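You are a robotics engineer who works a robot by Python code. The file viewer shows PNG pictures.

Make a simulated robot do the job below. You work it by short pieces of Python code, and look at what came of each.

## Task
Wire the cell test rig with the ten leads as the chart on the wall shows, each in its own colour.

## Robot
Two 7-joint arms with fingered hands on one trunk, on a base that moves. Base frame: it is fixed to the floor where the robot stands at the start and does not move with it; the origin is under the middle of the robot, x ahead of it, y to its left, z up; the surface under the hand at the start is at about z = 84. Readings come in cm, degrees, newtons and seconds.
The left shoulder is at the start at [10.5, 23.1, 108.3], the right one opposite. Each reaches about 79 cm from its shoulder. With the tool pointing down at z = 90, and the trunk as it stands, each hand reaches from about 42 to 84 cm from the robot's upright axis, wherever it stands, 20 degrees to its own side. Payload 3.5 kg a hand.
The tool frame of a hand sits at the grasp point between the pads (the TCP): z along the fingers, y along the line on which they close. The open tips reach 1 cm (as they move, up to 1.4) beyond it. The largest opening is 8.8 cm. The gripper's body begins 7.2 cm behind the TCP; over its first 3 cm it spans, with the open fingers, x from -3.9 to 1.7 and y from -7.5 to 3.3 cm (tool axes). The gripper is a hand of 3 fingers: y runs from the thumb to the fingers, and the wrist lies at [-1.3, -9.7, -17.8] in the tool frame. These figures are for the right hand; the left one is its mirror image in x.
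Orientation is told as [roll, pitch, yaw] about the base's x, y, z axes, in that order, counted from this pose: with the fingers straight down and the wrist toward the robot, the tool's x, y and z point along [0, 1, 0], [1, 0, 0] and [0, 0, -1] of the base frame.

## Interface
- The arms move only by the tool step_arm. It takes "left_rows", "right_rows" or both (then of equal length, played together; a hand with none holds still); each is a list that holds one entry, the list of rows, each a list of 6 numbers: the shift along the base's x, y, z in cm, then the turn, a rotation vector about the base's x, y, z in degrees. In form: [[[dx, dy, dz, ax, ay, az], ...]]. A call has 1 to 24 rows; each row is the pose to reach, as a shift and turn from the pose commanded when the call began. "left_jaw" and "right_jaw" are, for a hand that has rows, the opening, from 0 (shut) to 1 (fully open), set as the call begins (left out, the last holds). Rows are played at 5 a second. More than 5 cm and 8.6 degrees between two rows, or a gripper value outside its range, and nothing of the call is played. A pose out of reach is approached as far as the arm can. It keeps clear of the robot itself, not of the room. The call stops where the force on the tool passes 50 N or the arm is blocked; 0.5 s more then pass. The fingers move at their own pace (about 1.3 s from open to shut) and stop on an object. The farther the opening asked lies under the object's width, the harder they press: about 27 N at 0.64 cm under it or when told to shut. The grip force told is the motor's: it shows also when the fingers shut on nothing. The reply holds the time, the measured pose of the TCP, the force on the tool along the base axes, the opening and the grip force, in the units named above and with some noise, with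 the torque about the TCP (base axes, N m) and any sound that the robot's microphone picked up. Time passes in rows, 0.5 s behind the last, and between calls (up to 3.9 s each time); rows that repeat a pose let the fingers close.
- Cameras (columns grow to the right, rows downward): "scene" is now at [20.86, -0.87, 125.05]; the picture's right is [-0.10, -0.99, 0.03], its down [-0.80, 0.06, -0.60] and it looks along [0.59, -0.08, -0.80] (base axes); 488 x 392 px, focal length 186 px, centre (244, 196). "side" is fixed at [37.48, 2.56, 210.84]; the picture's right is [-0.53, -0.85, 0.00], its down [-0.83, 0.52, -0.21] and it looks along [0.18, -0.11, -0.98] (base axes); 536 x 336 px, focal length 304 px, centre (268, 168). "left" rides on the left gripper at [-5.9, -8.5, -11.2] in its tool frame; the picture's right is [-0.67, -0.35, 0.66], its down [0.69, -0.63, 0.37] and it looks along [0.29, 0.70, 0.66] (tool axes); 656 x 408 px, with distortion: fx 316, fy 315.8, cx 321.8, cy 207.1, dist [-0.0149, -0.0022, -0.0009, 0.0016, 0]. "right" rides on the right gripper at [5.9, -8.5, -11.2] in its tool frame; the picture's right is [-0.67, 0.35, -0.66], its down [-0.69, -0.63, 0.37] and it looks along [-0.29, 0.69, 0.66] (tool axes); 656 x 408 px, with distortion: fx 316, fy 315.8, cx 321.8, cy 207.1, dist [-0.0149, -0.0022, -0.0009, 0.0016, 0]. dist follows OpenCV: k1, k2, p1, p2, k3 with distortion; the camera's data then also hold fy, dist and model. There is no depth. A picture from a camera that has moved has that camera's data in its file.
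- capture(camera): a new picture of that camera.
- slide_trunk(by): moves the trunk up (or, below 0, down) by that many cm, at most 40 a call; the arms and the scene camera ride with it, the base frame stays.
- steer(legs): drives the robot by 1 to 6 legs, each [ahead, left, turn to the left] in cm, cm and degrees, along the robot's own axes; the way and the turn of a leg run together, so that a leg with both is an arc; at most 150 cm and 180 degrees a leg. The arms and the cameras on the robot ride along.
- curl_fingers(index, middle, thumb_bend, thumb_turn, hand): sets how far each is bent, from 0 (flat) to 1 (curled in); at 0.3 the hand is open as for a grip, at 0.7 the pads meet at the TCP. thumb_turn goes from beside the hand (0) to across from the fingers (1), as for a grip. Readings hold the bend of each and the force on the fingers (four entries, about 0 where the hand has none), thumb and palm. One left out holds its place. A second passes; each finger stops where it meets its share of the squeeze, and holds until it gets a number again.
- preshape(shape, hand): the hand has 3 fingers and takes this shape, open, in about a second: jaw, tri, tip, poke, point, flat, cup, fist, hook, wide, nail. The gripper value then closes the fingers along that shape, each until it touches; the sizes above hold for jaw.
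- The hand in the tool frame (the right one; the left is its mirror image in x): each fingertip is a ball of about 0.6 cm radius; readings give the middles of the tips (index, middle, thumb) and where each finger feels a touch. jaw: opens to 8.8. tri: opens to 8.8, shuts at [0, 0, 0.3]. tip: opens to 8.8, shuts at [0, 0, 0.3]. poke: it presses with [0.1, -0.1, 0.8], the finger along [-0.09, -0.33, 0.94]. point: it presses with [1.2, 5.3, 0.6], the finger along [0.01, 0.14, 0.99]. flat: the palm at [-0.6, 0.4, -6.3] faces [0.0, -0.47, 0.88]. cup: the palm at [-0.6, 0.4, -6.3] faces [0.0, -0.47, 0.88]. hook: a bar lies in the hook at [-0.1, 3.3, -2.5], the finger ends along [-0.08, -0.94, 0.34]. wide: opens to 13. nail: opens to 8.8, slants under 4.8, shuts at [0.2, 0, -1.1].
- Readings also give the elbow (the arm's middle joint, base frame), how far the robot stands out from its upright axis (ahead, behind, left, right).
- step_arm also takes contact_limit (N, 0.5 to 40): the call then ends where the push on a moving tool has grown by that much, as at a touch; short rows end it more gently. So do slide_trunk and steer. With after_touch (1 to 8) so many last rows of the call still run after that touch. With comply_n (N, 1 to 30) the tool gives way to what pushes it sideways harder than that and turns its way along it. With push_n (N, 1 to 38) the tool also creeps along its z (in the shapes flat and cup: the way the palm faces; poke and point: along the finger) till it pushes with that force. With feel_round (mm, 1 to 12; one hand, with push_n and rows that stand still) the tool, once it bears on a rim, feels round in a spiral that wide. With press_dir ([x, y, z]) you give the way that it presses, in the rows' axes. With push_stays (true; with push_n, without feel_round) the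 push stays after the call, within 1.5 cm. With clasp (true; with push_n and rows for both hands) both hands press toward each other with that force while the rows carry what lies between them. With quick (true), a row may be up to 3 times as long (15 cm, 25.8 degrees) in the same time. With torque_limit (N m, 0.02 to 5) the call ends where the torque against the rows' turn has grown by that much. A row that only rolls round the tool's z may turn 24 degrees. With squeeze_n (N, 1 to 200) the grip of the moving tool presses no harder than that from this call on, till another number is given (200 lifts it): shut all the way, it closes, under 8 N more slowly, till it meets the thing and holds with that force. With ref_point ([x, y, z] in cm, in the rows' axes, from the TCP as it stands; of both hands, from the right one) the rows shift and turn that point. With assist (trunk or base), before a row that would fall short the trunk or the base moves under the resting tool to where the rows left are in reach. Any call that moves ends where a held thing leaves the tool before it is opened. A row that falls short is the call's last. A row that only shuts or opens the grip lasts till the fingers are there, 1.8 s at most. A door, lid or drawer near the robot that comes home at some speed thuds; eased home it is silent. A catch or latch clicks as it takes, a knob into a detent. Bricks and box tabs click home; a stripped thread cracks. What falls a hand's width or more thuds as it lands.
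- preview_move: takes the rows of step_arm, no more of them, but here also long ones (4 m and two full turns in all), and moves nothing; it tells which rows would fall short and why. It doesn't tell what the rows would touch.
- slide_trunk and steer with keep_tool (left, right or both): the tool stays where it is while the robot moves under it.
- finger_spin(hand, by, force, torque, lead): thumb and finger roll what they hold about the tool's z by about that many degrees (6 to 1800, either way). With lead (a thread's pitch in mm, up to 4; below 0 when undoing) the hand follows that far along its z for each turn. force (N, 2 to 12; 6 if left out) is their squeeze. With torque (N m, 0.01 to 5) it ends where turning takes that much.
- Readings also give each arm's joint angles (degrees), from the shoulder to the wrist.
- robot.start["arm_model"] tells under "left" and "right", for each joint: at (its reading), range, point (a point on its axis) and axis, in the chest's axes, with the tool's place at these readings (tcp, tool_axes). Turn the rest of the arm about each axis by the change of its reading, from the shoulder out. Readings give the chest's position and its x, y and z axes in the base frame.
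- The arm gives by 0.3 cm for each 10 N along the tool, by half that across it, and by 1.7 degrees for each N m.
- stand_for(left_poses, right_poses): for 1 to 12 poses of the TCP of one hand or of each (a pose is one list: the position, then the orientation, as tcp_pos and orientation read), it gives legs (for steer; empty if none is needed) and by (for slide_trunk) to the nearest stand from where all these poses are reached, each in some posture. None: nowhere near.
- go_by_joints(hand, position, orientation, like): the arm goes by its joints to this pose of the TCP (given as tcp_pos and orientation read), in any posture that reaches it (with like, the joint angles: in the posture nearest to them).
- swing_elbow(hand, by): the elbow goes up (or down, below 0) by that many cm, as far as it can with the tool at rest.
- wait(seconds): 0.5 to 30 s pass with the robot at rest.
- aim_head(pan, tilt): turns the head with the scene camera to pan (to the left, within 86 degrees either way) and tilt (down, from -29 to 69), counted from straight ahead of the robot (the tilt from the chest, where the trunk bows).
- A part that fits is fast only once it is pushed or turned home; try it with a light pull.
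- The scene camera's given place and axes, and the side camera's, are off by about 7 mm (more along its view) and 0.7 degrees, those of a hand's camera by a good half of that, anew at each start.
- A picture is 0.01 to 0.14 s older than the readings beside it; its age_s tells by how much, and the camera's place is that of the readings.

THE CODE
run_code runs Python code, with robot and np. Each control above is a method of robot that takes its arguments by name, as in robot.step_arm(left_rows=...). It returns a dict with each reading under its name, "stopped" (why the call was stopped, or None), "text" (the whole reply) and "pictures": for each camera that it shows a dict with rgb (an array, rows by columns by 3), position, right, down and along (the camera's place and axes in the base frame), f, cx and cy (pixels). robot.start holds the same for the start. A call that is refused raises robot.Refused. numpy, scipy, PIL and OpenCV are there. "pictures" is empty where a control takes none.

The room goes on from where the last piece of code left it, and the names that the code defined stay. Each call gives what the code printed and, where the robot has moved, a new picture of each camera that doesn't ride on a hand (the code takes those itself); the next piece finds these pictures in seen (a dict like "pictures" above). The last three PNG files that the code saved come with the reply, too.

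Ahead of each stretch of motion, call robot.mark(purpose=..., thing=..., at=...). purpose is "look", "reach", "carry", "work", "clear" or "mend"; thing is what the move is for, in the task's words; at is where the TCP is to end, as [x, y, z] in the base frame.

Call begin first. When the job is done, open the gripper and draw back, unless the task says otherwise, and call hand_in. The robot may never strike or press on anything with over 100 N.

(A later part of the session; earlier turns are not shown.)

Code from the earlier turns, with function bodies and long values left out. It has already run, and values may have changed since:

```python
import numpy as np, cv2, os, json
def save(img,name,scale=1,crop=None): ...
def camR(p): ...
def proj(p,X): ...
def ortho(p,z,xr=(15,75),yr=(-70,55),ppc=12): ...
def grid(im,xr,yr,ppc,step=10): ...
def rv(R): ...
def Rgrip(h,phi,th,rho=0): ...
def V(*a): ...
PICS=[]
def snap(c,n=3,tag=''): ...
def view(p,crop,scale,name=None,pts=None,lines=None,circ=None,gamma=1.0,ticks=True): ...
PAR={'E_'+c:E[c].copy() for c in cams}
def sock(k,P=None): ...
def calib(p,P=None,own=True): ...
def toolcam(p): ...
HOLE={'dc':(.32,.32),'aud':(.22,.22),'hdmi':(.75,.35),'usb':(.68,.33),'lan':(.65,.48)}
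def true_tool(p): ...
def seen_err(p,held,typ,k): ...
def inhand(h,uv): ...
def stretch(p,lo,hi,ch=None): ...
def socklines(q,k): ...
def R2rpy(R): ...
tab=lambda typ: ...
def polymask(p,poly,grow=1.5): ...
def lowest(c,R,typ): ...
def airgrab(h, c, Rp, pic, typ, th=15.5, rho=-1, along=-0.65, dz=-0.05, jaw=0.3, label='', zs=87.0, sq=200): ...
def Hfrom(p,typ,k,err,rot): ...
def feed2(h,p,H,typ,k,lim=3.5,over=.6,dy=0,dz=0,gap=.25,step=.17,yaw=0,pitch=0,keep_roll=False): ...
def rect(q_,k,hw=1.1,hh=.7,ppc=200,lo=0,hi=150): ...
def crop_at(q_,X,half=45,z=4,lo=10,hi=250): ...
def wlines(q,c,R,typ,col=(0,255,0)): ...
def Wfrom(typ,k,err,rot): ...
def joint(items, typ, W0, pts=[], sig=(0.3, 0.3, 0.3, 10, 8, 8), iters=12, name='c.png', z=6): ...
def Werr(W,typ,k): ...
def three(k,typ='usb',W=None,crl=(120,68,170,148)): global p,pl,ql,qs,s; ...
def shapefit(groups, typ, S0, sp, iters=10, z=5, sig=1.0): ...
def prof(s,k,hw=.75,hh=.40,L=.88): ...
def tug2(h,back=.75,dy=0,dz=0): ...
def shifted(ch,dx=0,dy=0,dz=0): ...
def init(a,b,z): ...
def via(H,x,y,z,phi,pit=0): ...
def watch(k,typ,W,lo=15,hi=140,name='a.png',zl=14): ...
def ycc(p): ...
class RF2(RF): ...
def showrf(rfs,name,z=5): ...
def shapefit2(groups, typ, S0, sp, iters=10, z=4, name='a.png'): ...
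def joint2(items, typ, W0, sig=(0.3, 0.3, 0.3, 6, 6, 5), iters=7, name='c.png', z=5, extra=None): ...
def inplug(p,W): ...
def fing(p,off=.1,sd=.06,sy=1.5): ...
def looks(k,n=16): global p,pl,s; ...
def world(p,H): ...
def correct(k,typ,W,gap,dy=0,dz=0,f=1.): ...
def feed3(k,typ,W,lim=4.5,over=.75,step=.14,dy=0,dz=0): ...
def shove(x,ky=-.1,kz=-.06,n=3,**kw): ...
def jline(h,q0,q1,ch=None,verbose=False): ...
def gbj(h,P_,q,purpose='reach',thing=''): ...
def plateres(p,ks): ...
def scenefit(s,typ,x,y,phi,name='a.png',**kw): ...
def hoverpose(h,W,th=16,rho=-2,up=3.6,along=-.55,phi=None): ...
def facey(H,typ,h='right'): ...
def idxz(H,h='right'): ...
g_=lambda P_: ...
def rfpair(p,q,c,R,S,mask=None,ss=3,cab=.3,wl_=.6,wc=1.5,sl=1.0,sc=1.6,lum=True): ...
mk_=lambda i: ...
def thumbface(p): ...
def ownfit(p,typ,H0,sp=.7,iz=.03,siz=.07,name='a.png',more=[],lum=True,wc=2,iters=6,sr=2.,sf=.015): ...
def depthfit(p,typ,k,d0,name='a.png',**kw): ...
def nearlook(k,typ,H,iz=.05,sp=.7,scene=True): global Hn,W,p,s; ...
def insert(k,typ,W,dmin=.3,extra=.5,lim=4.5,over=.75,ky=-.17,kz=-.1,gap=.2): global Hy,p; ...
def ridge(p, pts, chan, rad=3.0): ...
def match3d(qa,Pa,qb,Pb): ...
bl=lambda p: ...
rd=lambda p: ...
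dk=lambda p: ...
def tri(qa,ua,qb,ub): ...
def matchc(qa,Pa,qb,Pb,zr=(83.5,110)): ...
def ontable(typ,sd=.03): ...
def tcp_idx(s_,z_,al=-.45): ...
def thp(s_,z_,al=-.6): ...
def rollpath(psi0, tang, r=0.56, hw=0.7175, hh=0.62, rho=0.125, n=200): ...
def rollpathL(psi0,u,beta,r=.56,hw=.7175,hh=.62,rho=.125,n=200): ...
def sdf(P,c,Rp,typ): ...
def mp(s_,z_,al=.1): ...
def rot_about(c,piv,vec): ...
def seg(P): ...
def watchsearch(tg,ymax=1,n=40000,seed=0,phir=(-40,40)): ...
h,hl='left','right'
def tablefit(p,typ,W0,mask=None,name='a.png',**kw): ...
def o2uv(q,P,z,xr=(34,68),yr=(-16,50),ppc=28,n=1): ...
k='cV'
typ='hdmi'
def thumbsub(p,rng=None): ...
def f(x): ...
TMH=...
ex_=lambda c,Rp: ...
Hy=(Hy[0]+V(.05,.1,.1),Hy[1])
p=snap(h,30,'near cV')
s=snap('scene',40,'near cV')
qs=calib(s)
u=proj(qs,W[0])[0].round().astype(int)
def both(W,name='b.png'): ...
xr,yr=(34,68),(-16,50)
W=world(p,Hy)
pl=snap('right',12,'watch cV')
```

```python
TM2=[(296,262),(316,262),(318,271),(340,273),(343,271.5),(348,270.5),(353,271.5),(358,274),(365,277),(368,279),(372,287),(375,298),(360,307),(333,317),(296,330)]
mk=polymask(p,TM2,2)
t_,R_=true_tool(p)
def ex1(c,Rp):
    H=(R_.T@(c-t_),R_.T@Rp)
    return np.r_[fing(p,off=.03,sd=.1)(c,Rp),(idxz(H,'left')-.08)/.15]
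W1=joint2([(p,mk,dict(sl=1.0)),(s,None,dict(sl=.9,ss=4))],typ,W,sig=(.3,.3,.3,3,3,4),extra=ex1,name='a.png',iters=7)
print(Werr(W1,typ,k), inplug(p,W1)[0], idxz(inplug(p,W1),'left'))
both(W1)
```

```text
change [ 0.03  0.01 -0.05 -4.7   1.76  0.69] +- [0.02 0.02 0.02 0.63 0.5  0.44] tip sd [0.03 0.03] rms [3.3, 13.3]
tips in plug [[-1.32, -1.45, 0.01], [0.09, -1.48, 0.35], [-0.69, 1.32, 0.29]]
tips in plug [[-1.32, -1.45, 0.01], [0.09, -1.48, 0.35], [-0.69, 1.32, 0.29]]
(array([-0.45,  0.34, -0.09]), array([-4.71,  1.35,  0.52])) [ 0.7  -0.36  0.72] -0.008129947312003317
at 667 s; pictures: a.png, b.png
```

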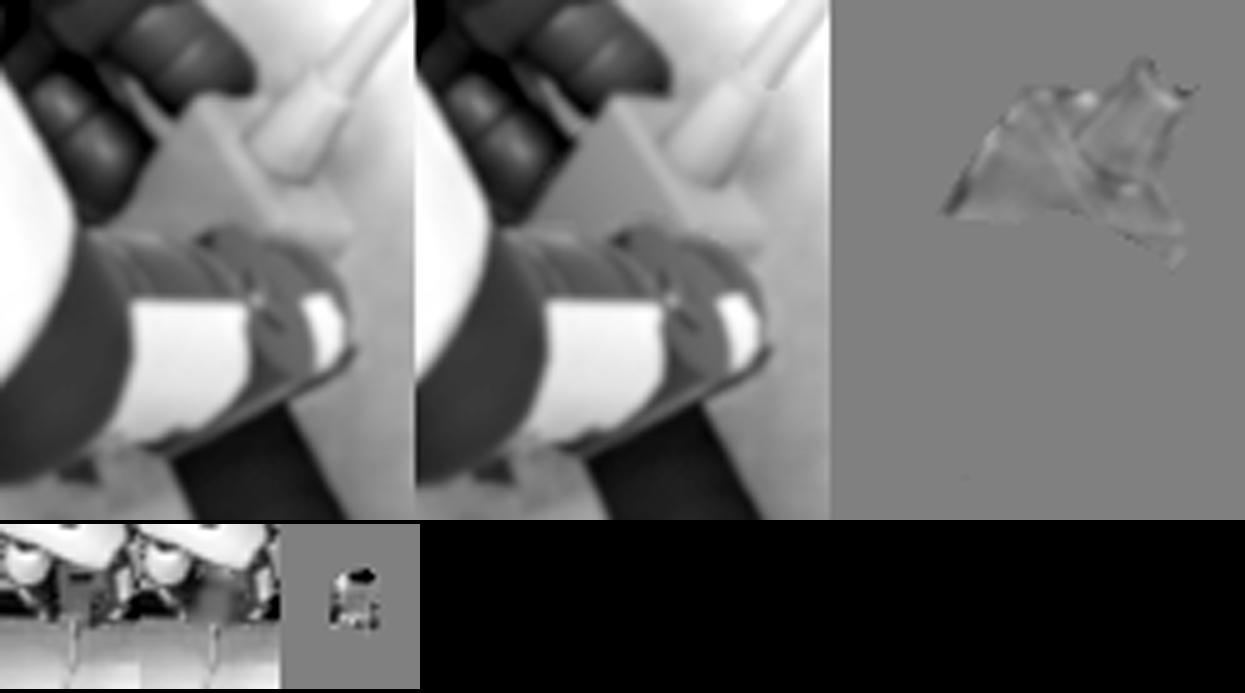

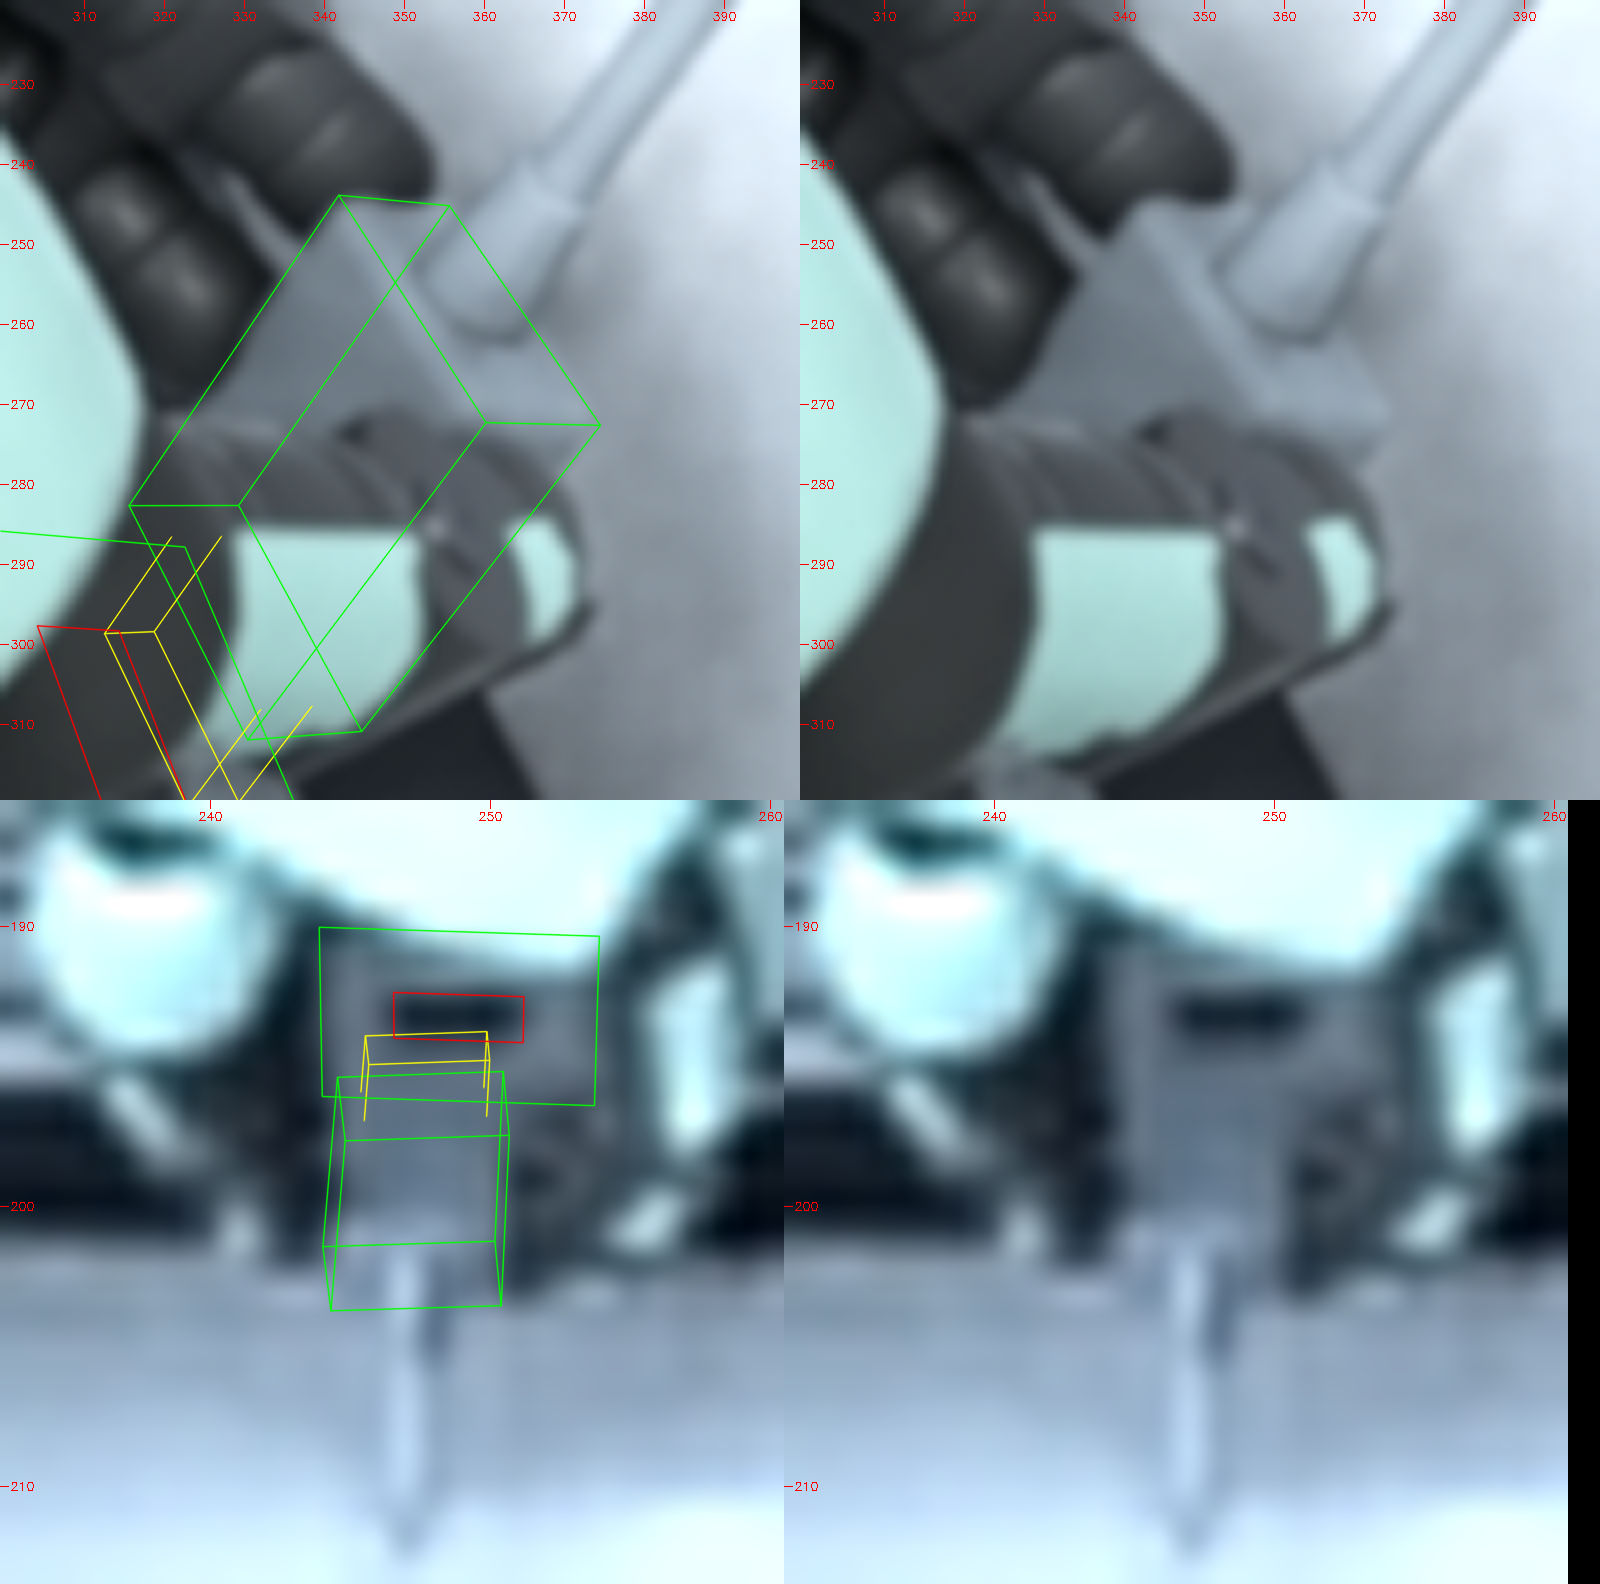

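```python
print(HOLE)
save(view(stretch(s,5,230),(150,110,400,340),6),'a.png')
sd=snap('side',6,'layout'); save(view(stretch(sd,5,230),(100,40,400,300),5),'b.png')
```

```text
{'dc': (0.32, 0.32), 'aud': (0.22, 0.22), 'hdmi': (0.75, 0.35), 'usb': (0.68, 0.33), 'lan': (0.65, 0.48)}
at 667 s; pictures: a.png, b.png
```

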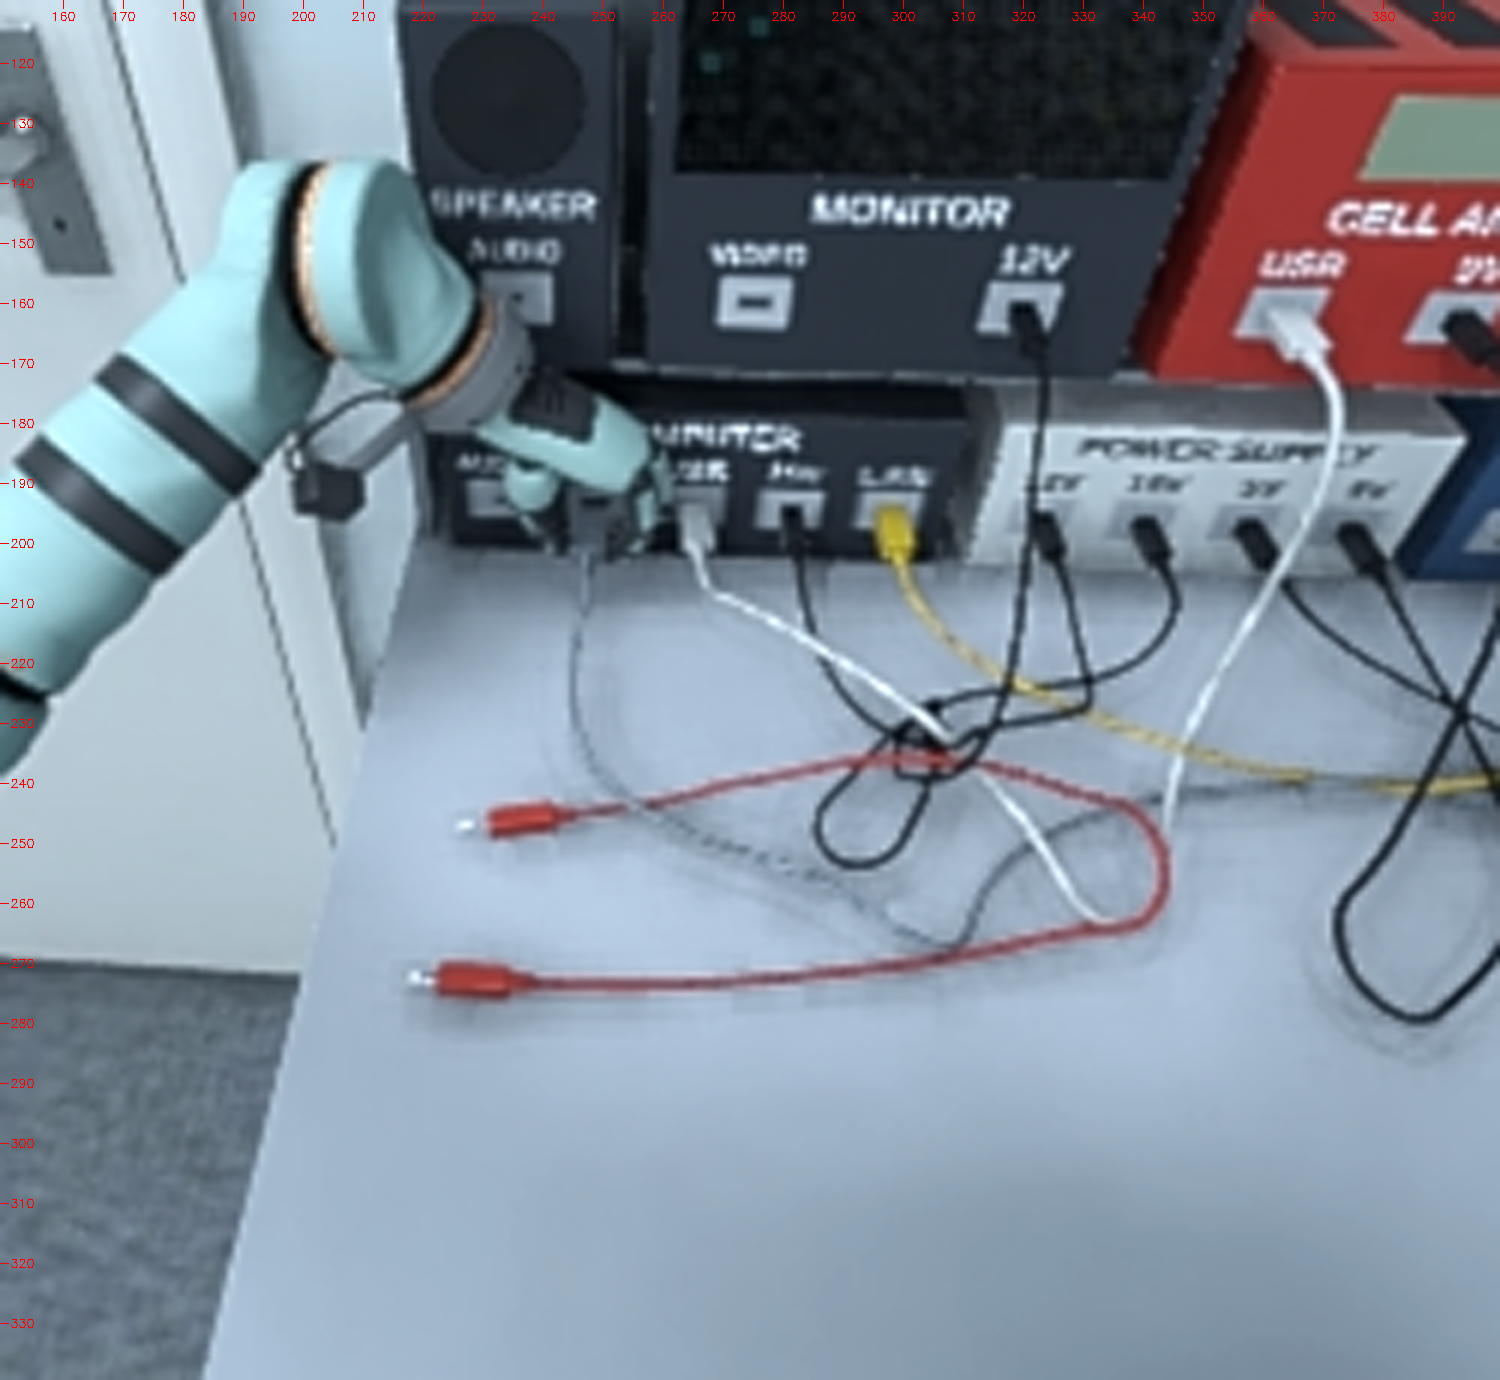

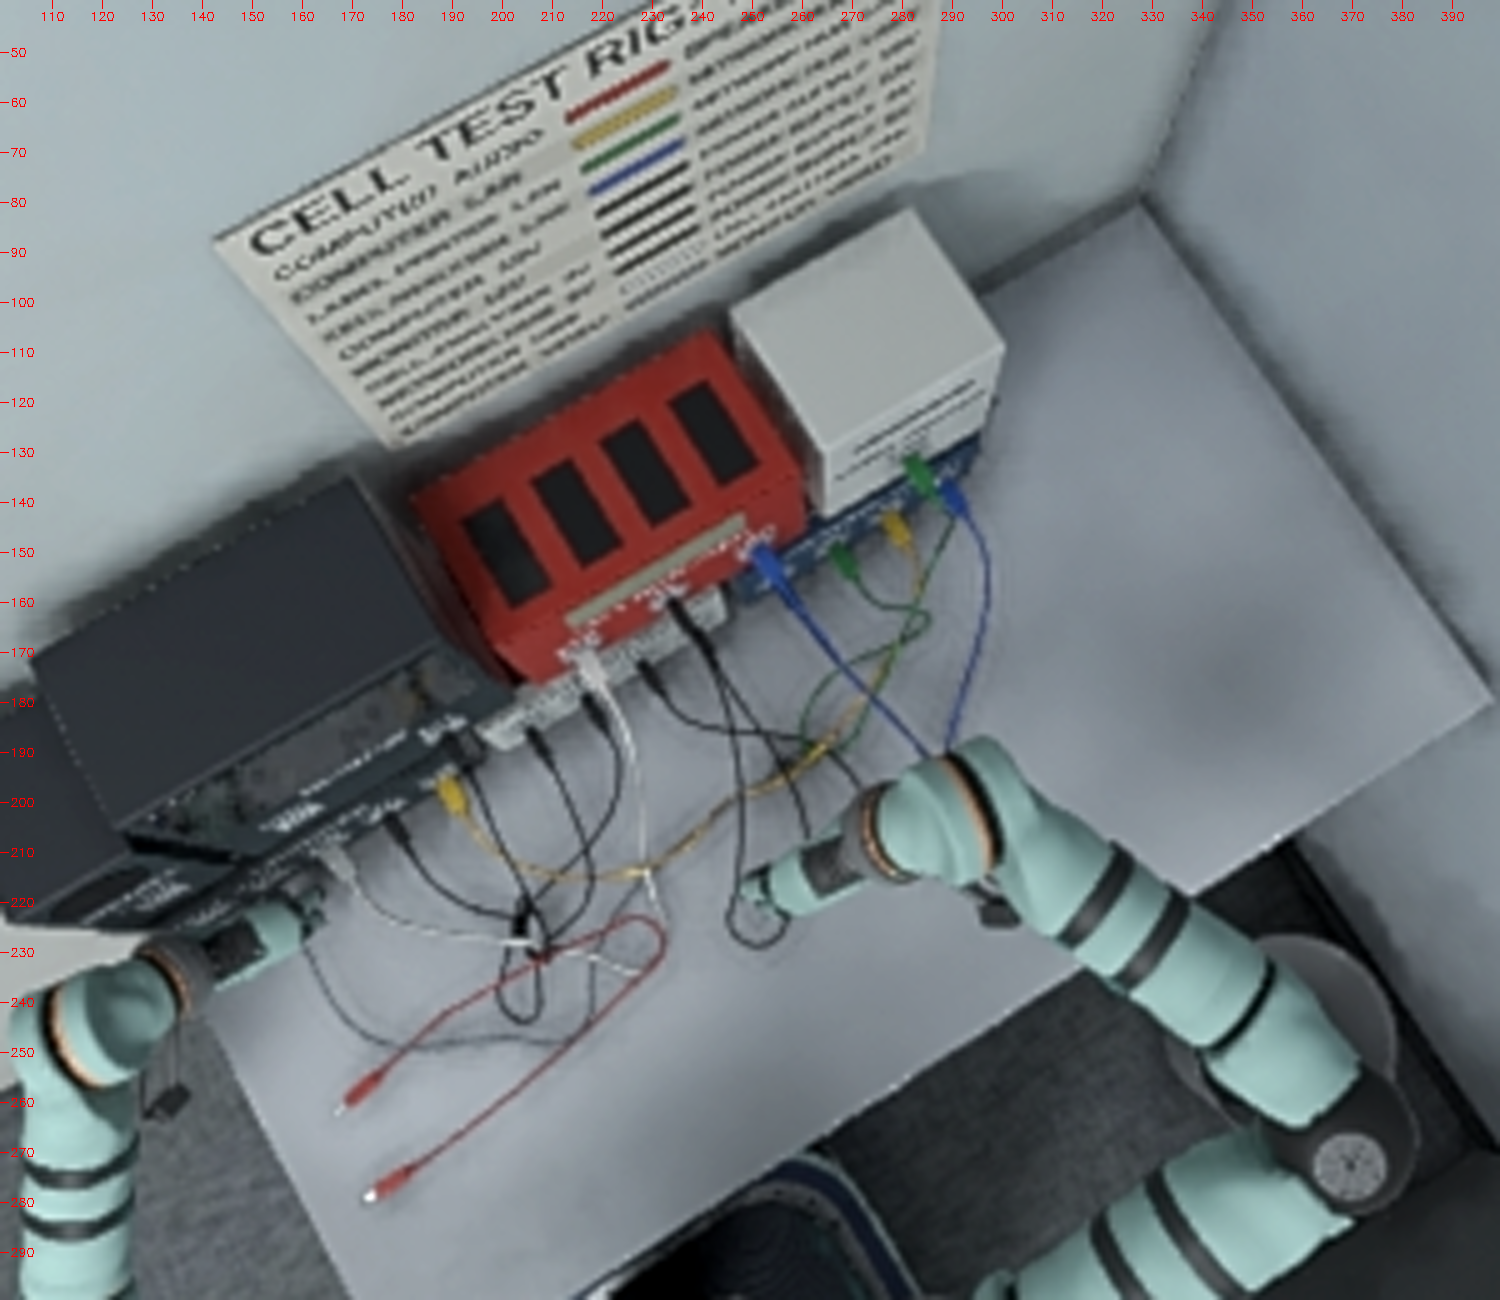

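```python
tc=toolcam(pl)
def camat(t,R,tc=tc):
    q=dict(tc); q['position']=t+R@tc['position']; q['right'],q['down'],q['along']=(R@camR(tc)).T; return q
HP=np.array([(268,300),(300,228),(330,203),(365,180),(430,150),(500,150),(530,170),(656,260),(656,408),(380,408),(275,345)],np.float32)
tip=V(65.3,37,88.04); res=[]
for x in range(46,59,2):
  for y in range(22,34,2):
    for z in (93,95,97,99):
      for ph in (-30,-20,-10,0):
        for th in (0,10,20):
          for rho in (-15,0,15):
            R=Rgrip('right',ph,th,rho); t=V(x,y,z); q=camat(t,R); u=proj(q,np.array([tip,tip-V(3.5,0,0)]))
            d=min(-cv2.pointPolygonTest(HP,(float(a),float(b)),True) for a,b in u)
            if d>22 and u[:,0].min()>30 and u[:,1].min()>30 and u[:,0].max()<620:
                v=tip-q['position']; res.append((np.linalg.norm(v),x,y,z,ph,th,rho,u[0].round(),q['position'].round(),round(np.degrees(np.arctan2(-v[2],np.hypot(*v[:2]))))))
res.sort(key=lambda r:r[0])
for ph in(0,-10,-20,-30):
    for xm in (52,56):
        for r_ in [r for r in res if r[4]==ph and r[1]<=xm and r[2]<=30][:3]: print(r_)
    print()
```

```text
(np.float64(31.277633003839384), 56, 28, 99, -10, 20, -15, array([258., 268.]), array([ 45.,  20., 105.]), 33)
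(np.float64(32.39933973732001), 56, 26, 99, -10, 20, -15, array([262., 251.]), array([ 45.,  18., 105.]), 31)
(np.float64(33.602739538699886), 56, 24, 99, -10, 20, -15, array([265., 236.]), array([ 45.,  16., 105.]), 30)

(np.float64(36.95621935008042), 52, 22, 99, -20, 20, -15, array([277., 215.]), array([ 40.,  16., 105.]), 27)
(np.float64(30.012495950610717), 56, 28, 97, -20, 20, -15, array([269., 241.]), array([ 44.,  22., 103.]), 30)
(np.float64(30.148149472361435), 56, 30, 99, -20, 20, -15, array([249., 265.]), array([ 44.,  24., 105.]), 34)
(np.float64(31.05009078520954), 56, 26, 97, -20, 20, -15, array([270., 223.]), array([ 44.,  20., 103.]), 29)

(np.float64(32.93719837186692), 52, 24, 93, -30, 20, -15, array([314., 187.]), array([39., 20., 99.]), 19)
(np.float64(33.045503843379755), 52, 22, 95, -30, 20, 15, array([392., 141.]), array([ 41.,  22., 105.]), 31)
(np.float64(33.242974883250724), 52, 22, 93, -30, 20, 0, array([359., 153.]), array([ 40.,  20., 101.]), 23)
(np.float64(28.082954479889064), 56, 24, 93, -30, 0, 15, array([392., 136.]), array([ 48.,  23., 106.]), 39)
(np.float64(28.153769910145307), 56, 24, 93, -30, 10, 15, array([389., 137.]), array([ 47.,  24., 104.]), 36)
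(np.float64(28.204253228420132), 56, 24, 93, -30, 20, 15, array([385., 137.]), array([ 45.,  24., 103.]), 32)
at 667 s; pictures: none, as the robot has not moved
```

```python
for P_ in PICS[-16:]: print(P_['id'],P_['cam'],P_['tag'],np.round(P_['state']['left_tcp_pos'],1),P_['state'].get('left_opening'))
L_=[P_ for P_ in PICS[-16:] if P_['cam']=='left'][-6:]
ims=[view(stretch(P_,10,220),(305,225,395,305),7) for P_ in L_]
while len(ims)<6: ims.append(ims[0]*0)
save(np.vstack([np.hstack(ims[:3]),np.hstack(ims[3:])]),'a.png'); print([P_['id'] for P_ in L_])
```

```text
405 left home mon12 [ 64.4  17.8 101.1] None
406 scene layout [ 64.4  17.8 100.8] None
407 left layout [ 64.4  17.8 100.8] None
408 right layout [ 64.4  17.8 100.8] None
409 side layout [ 64.4  17.8 100.8] None
410 left hover grey1 [43.8 -2.  89. ] None
411 right grey1 [43.8 -2.  89. ] None
412 left closed grey lead, first plug [43.8 -1.8 85.1] None
413 right grey1 held [43.8 -1.8 85.1] None
414 left grey1 lifted [31.6  9.5 95.2] None
415 right grey1 lifted [31.6  9.5 95.2] None
416 scene  [31.6  9.5 95.2] None
417 left near cV [62.5 37.  88.5] None
418 scene near cV [62.5 37.  88.5] None
419 right watch cV [62.5 37.  88.5] None
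420 side layout [62.5 37.  88.5] None
[405, 407, 410, 412, 414, 417]
at 667 s; pictures: a.png
```

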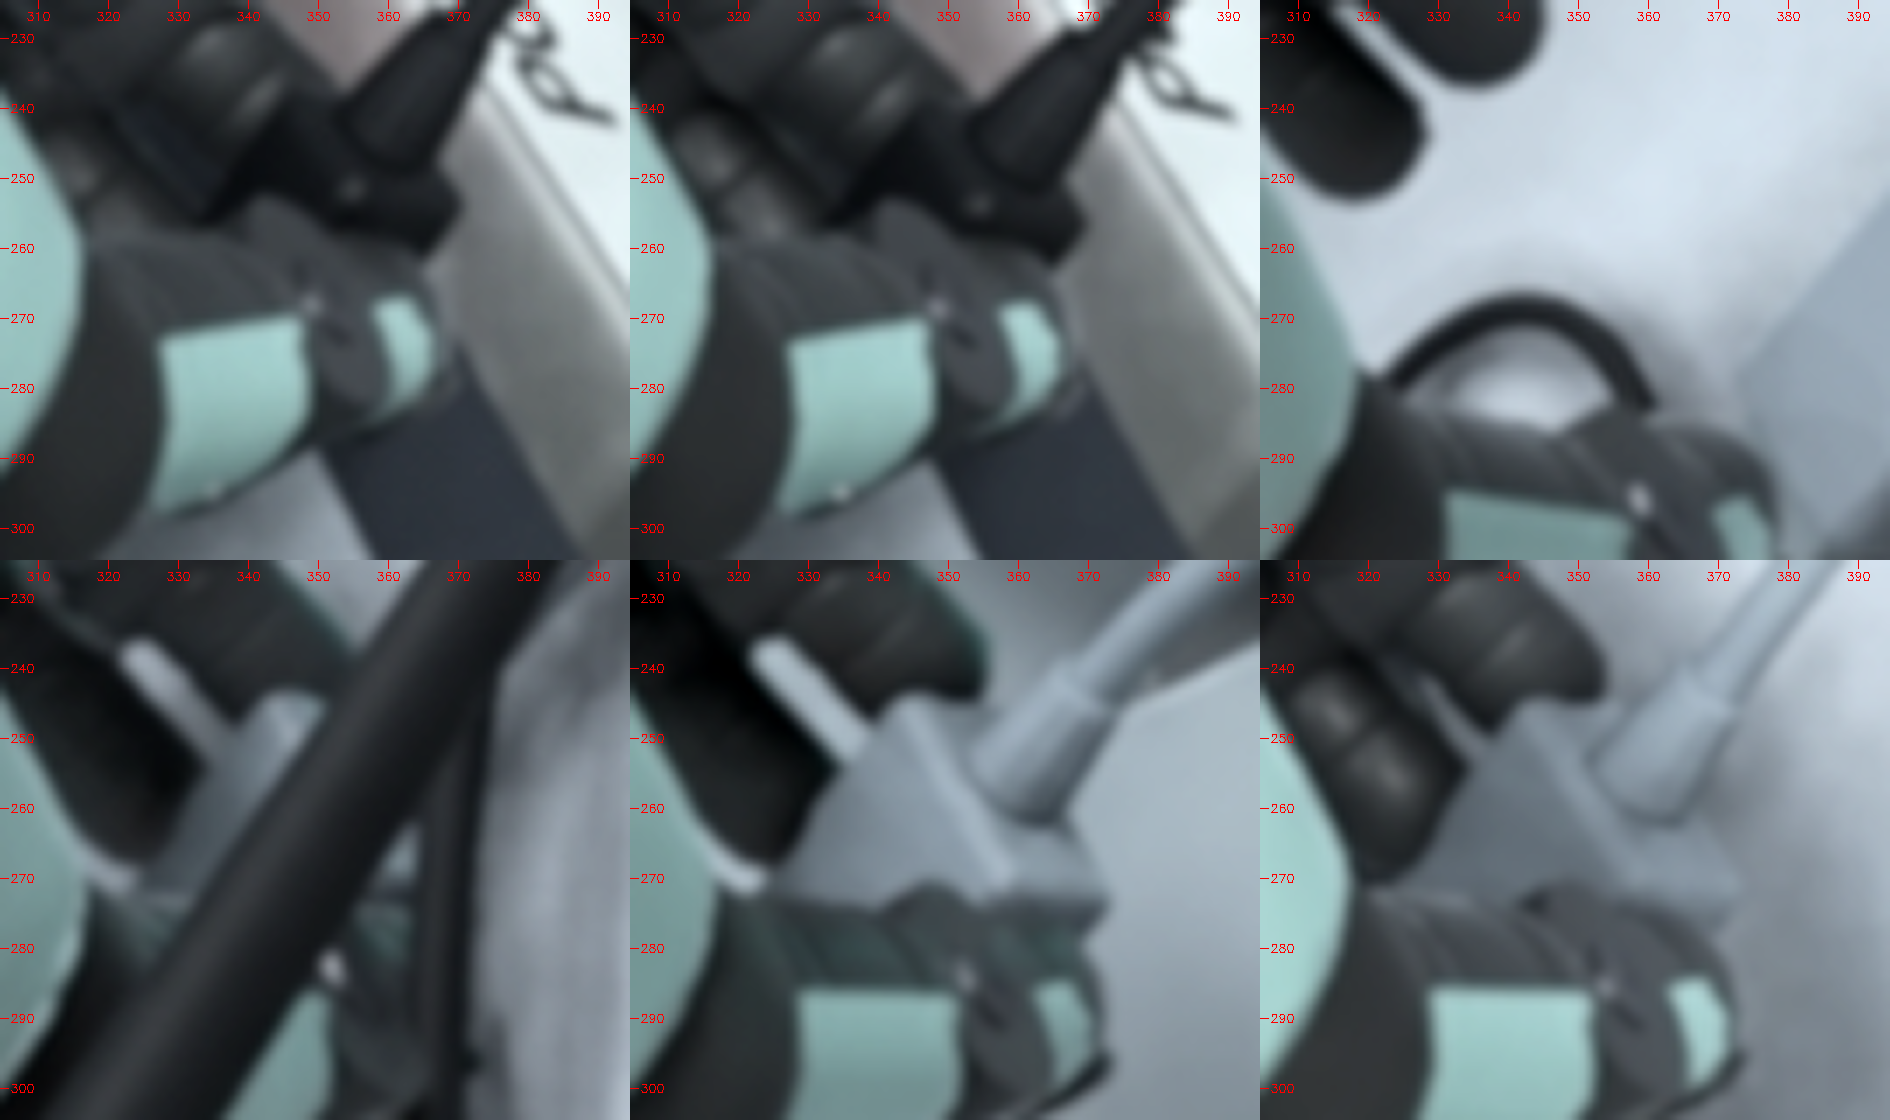

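```python
pa=PICS[414]; pb=PICS[415]
TMa=[(296,262),(316,262),(318,272),(340,273.5),(343,272),(348,270.5),(352,273),(357,274),(364,276),(368,279),(372,287),(375,298),(360,307),(333,317),(296,330)]
fin=[(305,245),(322,238),(331,250),(334,255),(326,268),(322,271),(316,270)]
out={}
for P_,TM_,nm in((pa,TMa,'a.png'),(p,TM2,'b.png')):
    t_,R_=true_tool(P_); W0=world(P_,Hy)
    def ex2(c,Rp,t_=t_,R_=R_):
        H=(R_.T@(c-t_),R_.T@Rp); return np.array([(H[0][1]-Hy[0][1])/.02])
    m_=polymask(P_,TM_,2)
    if P_ is p: m_|=polymask(P_,[(316,258),(329,262),(324,272),(316,272)],1)
    Wx=joint2([(P_,m_,dict(sl=1.0))],typ,W0,sig=(.3,.3,.3,6,6,6),extra=ex2,name=nm,iters=8,z=6)
    Hx=inplug(P_,Wx); out[P_['id']]=Hx
    print('H',Hx[0],'rel rot (plug axes)',rv(Hy[1].T@Hx[1]),'->',seen_err(p,Hx,typ,k))
print(np.linalg.norm(world(pa,Hy)[0]-calib(pb)['position']))
u=proj(calib(pb),world(pa,Hy)[0])[0].round().astype(int); cr=(u[0]-45,u[1]-45,u[0]+45,u[1]+45)
save(np.hstack([view(stretch(pb,10,220),cr,9,lines=wlines(calib(pb),*world(pa,Hy),typ)),view(stretch(pb,10,220),cr,9)]),'c.png')
```

```text
change [-0.03  0.02  0.01 -1.53  0.12 -0.65] +- [0.01 0.01 0.01 0.37 0.35 0.21] tip sd [0.02 0.02] rms [5.0]
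tips in plug [[-1.34, -1.5, 0.06], [0.22, -1.45, 0.29], [-0.66, 1.31, 0.18]]
H [ 0.66 -0.37  0.64] rel rot (plug axes) [-1.53  0.12 -0.65] -> (array([-0.51,  0.29,  0.05]), array([-1.54, -0.29, -0.8 ]))
change [ 0.02  0.01 -0.04 -5.02  1.8   0.15] +- [0.01 0.02 0.02 0.66 0.55 0.44] tip sd [0.03 0.03] rms [3.0]
tips in plug [[-1.3, -1.46, -0.01], [0.11, -1.48, 0.33], [-0.69, 1.32, 0.29]]
H [ 0.7  -0.36  0.71] rel rot (plug axes) [-5.02  1.8   0.15] -> (array([-0.46,  0.31, -0.08]), array([-5.04,  1.4 , -0.01]))
38.928741737214224
Traceback (most recent call last):
  File "code454", line 16, in <module>
    save(np.hstack([view(stretch(pb,10,220),cr,9,lines=wlines(calib(pb),*world(pa,Hy),typ)),view(stretch(pb,10,220),cr,9)]),'c.png')
                    ~~~~^^^^^^^^^^^^^^^^^^^^^^^^^^^^^^^^^^^^^^^^^^^^^^^^^^^^^^^^^^^^^^^^^^^
  File "code17", line 5, in view
    im=cv2.resize(im.astype(np.uint8),None,fx=scale,fy=scale,interpolation=cv2.INTER_CUBIC)
cv2.error: OpenCV(4.12.0) /io/opencv/modules/imgproc/src/resize.cpp:4208: error: (-215:Assertion failed) !ssize.empty() in function 'resize'
at 667 s; pictures: a.png, b.png
```

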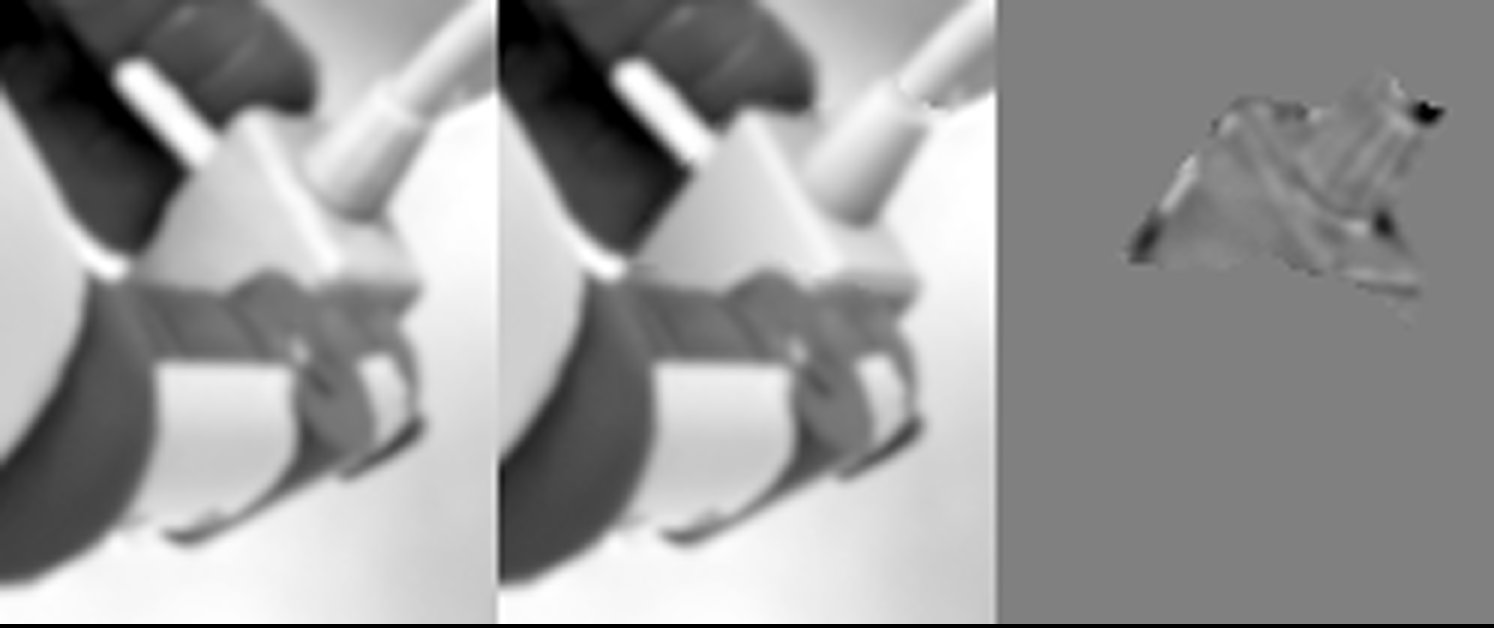

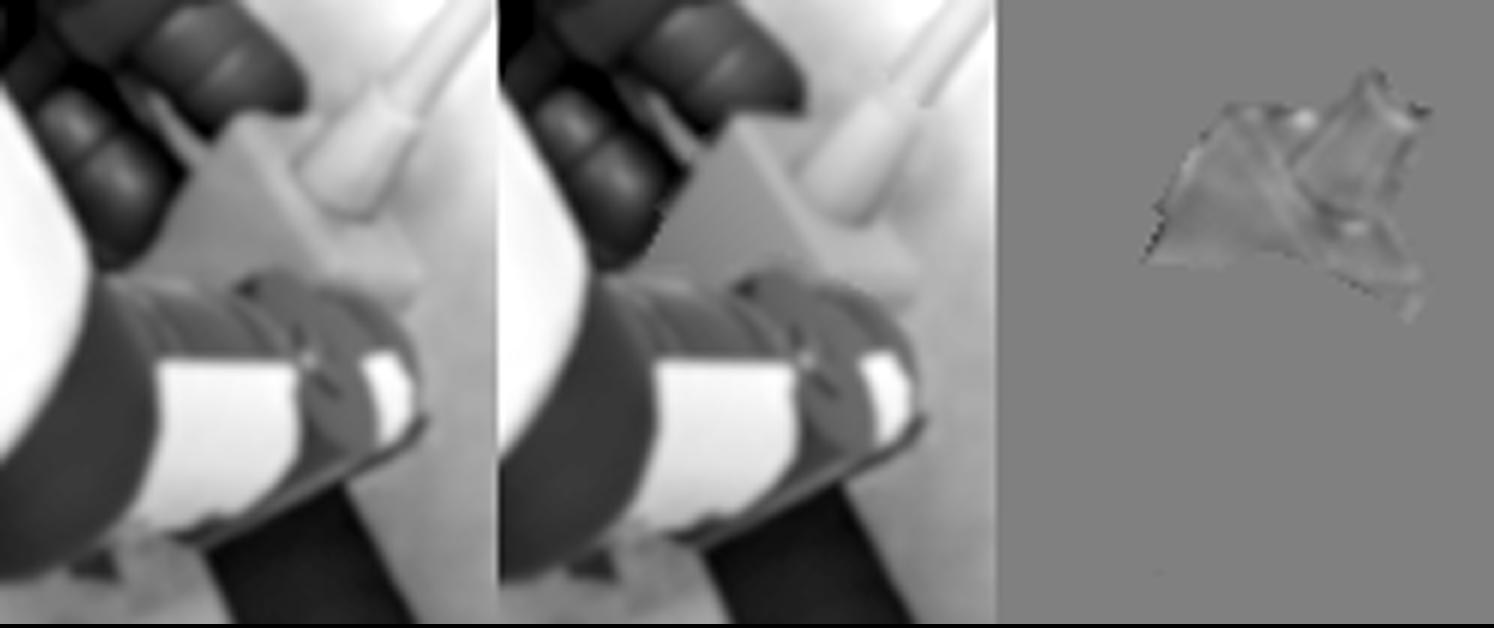

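```python
for P_,TM_,nm in((pa,TMa,'a.png'),(p,TM2,'b.png')):
    t_,R_=true_tool(P_); W0=world(P_,Hy)
    def ex2(c,Rp,t_=t_,R_=R_):
        H=(R_.T@(c-t_),R_.T@Rp); return np.array([(H[0][1]-Hy[0][1]+.01)/.01])
    m_=polymask(P_,TM_,2)|polymask(P_,[(316,258),(330,258),(332,261),(326,272),(316,272)],1.5)
    if P_ is pa: m_|=polymask(P_,[(372,243),(380,240),(380,250),(372,250)],1)
    Wx=joint2([(P_,m_,dict(sl=1.0))],typ,W0,sig=(.3,.3,.3,6,6,6),extra=ex2,name=nm,iters=8,z=6)
    Hx=inplug(P_,Wx); out[P_['id']]=Hx
    print('H',Hx[0],'rel rot (plug axes)',rv(Hy[1].T@Hx[1]),'->',seen_err(p,Hx,typ,k))
# darkness of the two video holes in the scene picture
qs=calib(s); G=s['rgb'].astype(float).mean(2)
for k_ in('cV','monV'):
    u=proj(qs,sock(k_))[0]; U=proj(qs,[sock(k_)+V(0,a*.75,b*.35) for a,b in((1,1),(1,-1),(-1,-1),(-1,1))]); print(k_,u,cv2.contourArea(U.astype(np.float32)))
    i,j=int(round(u[1])),int(round(u[0])); print(G[i-4:i+5,j-5:j+6].round().astype(int))
```

```text
change [-0.01  0.01  0.02 -1.81 -0.79 -0.6 ] +- [0.01 0.01 0.01 0.41 0.39 0.25] tip sd [0.02 0.02] rms [3.6]
tips in plug [[-1.36, -1.49, 0.07], [0.2, -1.44, 0.27], [-0.67, 1.32, 0.18]]
H [ 0.68 -0.35  0.64] rel rot (plug axes) [-1.81 -0.79 -0.6 ] -> (array([-0.49,  0.28,  0.1 ]), array([-1.82, -1.2 , -0.76]))
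change [ 0.02  0.01 -0.01 -5.11  0.64 -0.11] +- [0.01 0.01 0.01 0.69 0.62 0.47] tip sd [0.02 0.03] rms [3.1]
tips in plug [[-1.29, -1.46, -0.02], [0.12, -1.48, 0.3], [-0.7, 1.31, 0.27]]
H [ 0.71 -0.36  0.68] rel rot (plug axes) [-5.11  0.64 -0.11] -> (array([-0.45,  0.3 ,  0.  ]), array([-5.12,  0.24, -0.27]))
cV [248.88 193.27] 7.582964557688683
[[ 89 130 155 164 165 164 164 164 164 164 163]
 [ 43  63  86 121 146 154 154 156 158 158 136]
 [ 50  68  69  78  87 103 116 131 138 135  95]
 [ 50  73  71  70  75  76  74  80  83  80  58]
 [ 51  74  62  36  33  33  31  50  74  73  57]
 [ 50  71  66  50  46  48  48  64  80  74  59]
 [ 45  73  69  66  67  69  70  75  74  74  64]
 [ 42  70  72  72  72  72  71  65  63  58  58]
 [ 33  70  72  72  73  70  70  61  50  48  67]]
monV [275.29 159.98] 12.11151578486897
[[123 156 154 151 149 146 145 141 139 137 137]
 [156 177 175 174 175 175 175 174 174 173 176]
 [161 175 174 171 174 175 174 172 171 172 173]
 [165 175 169 119 115 119 121 120 134 170 172]
 [170 174 156  78  55  58  57  60 108 170 174]
 [175 174 159 130 127 126 122 119 142 172 174]
 [179 176 173 173 175 176 175 172 171 174 175]
 [180 178 175 176 176 176 176 174 174 176 175]
 [103 105 108 112 116 120 124 128 134 139 129]]
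at 667 s; pictures: a.png, b.png
```

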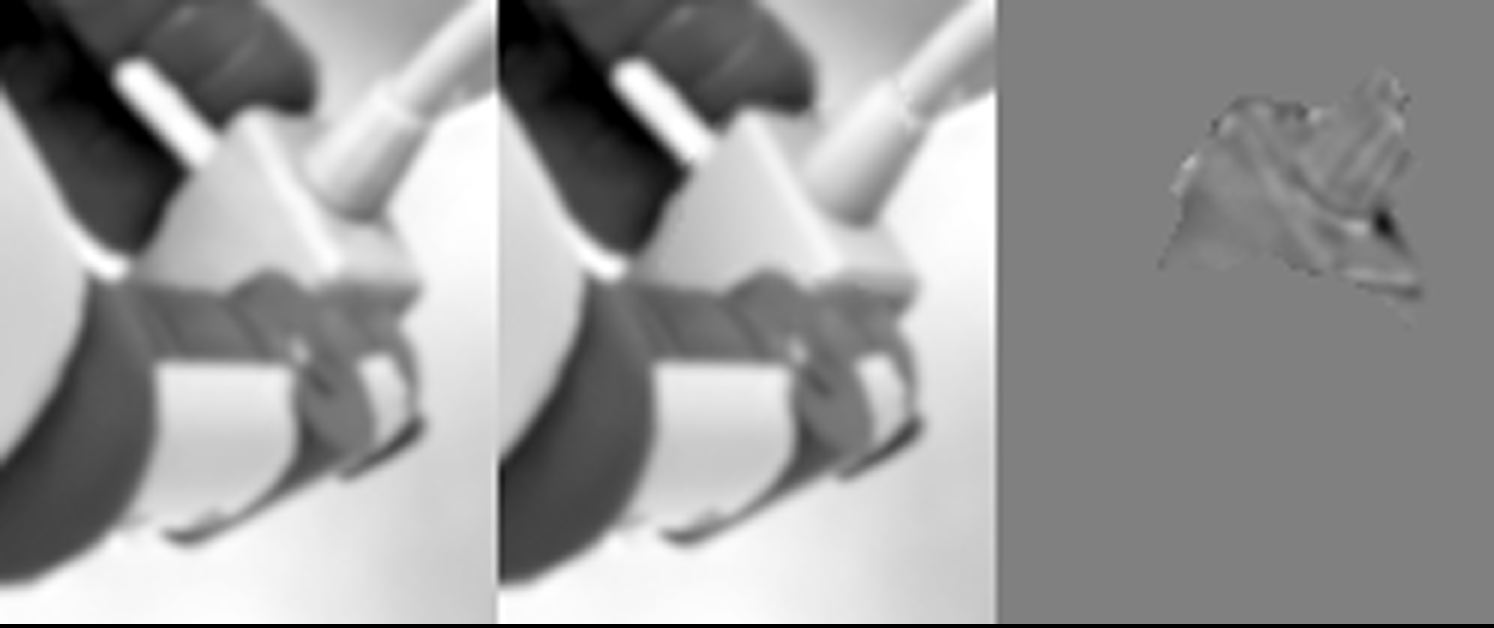

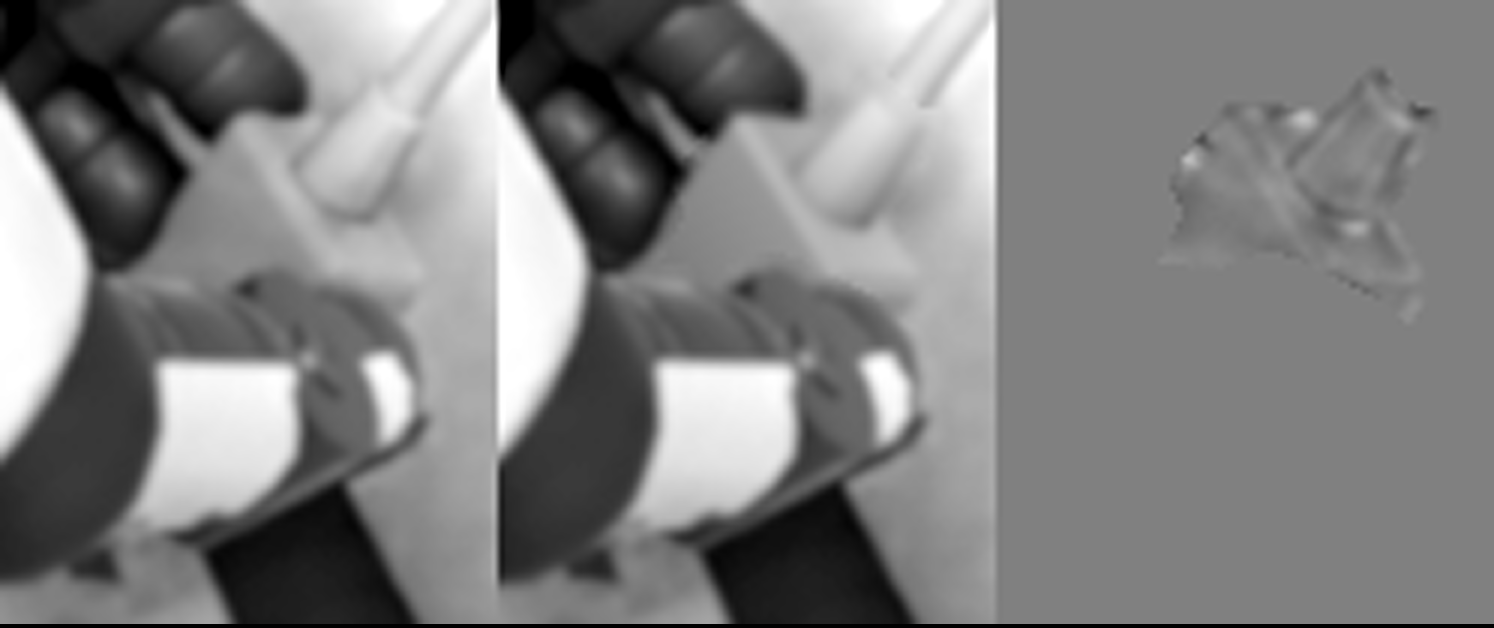

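```python
Wt=world(PICS[412],Hy); print(Wt[0],R2rpy(Wt[1]))
ims=[]
for i in(410,411,413):
    P_=PICS[i]; q=calib(P_); u=proj(q,Wt[0])[0].round().astype(int); d=np.linalg.norm(Wt[0]-q['position']); r_=int(np.clip(1000/d,20,60)); print(i,u,d)
    cr=(max(u[0]-r_,0),max(u[1]-r_,0),u[0]+r_,u[1]+r_); z=int(620/(2*r_))
    try: ims.append(np.vstack([view(stretch(P_,10,220),cr,z,lines=wlines(q,*Wt,typ)),view(stretch(P_,10,220),cr,z)]))
    except Exception as e: print(e)
m=max(i.shape[0] for i in ims); save(np.hstack([np.pad(i,((0,m-i.shape[0]),(0,4),(0,0))) for i in ims]),'a.png')
# other pictures that hold the far grey plug
Xf=V(52,-3.5,84.7)
for P_ in PICS[300:]:
    if P_['cam'] in('left','right'):
        q=calib(P_); d=np.linalg.norm(Xf-q['position'])
        if d<27 and (Xf-q['position'])@camR(q)[:,2]>5:
            u=proj(q,Xf)[0]
            if 20<u[0]<636 and 20<u[1]<390 and not inhand(P_['cam'],[u])[0]: print(P_['id'],P_['cam'],P_['tag'],round(d),u.round())
```

```text
[44.23 -2.55 84.62] [ -0.26  -1.09 -85.47]
410 [400 281] 18.857341028848044
411 [234 174] 36.743704804679915
413 [234 175] 36.82055858832736
at 667 s; pictures: a.png
```

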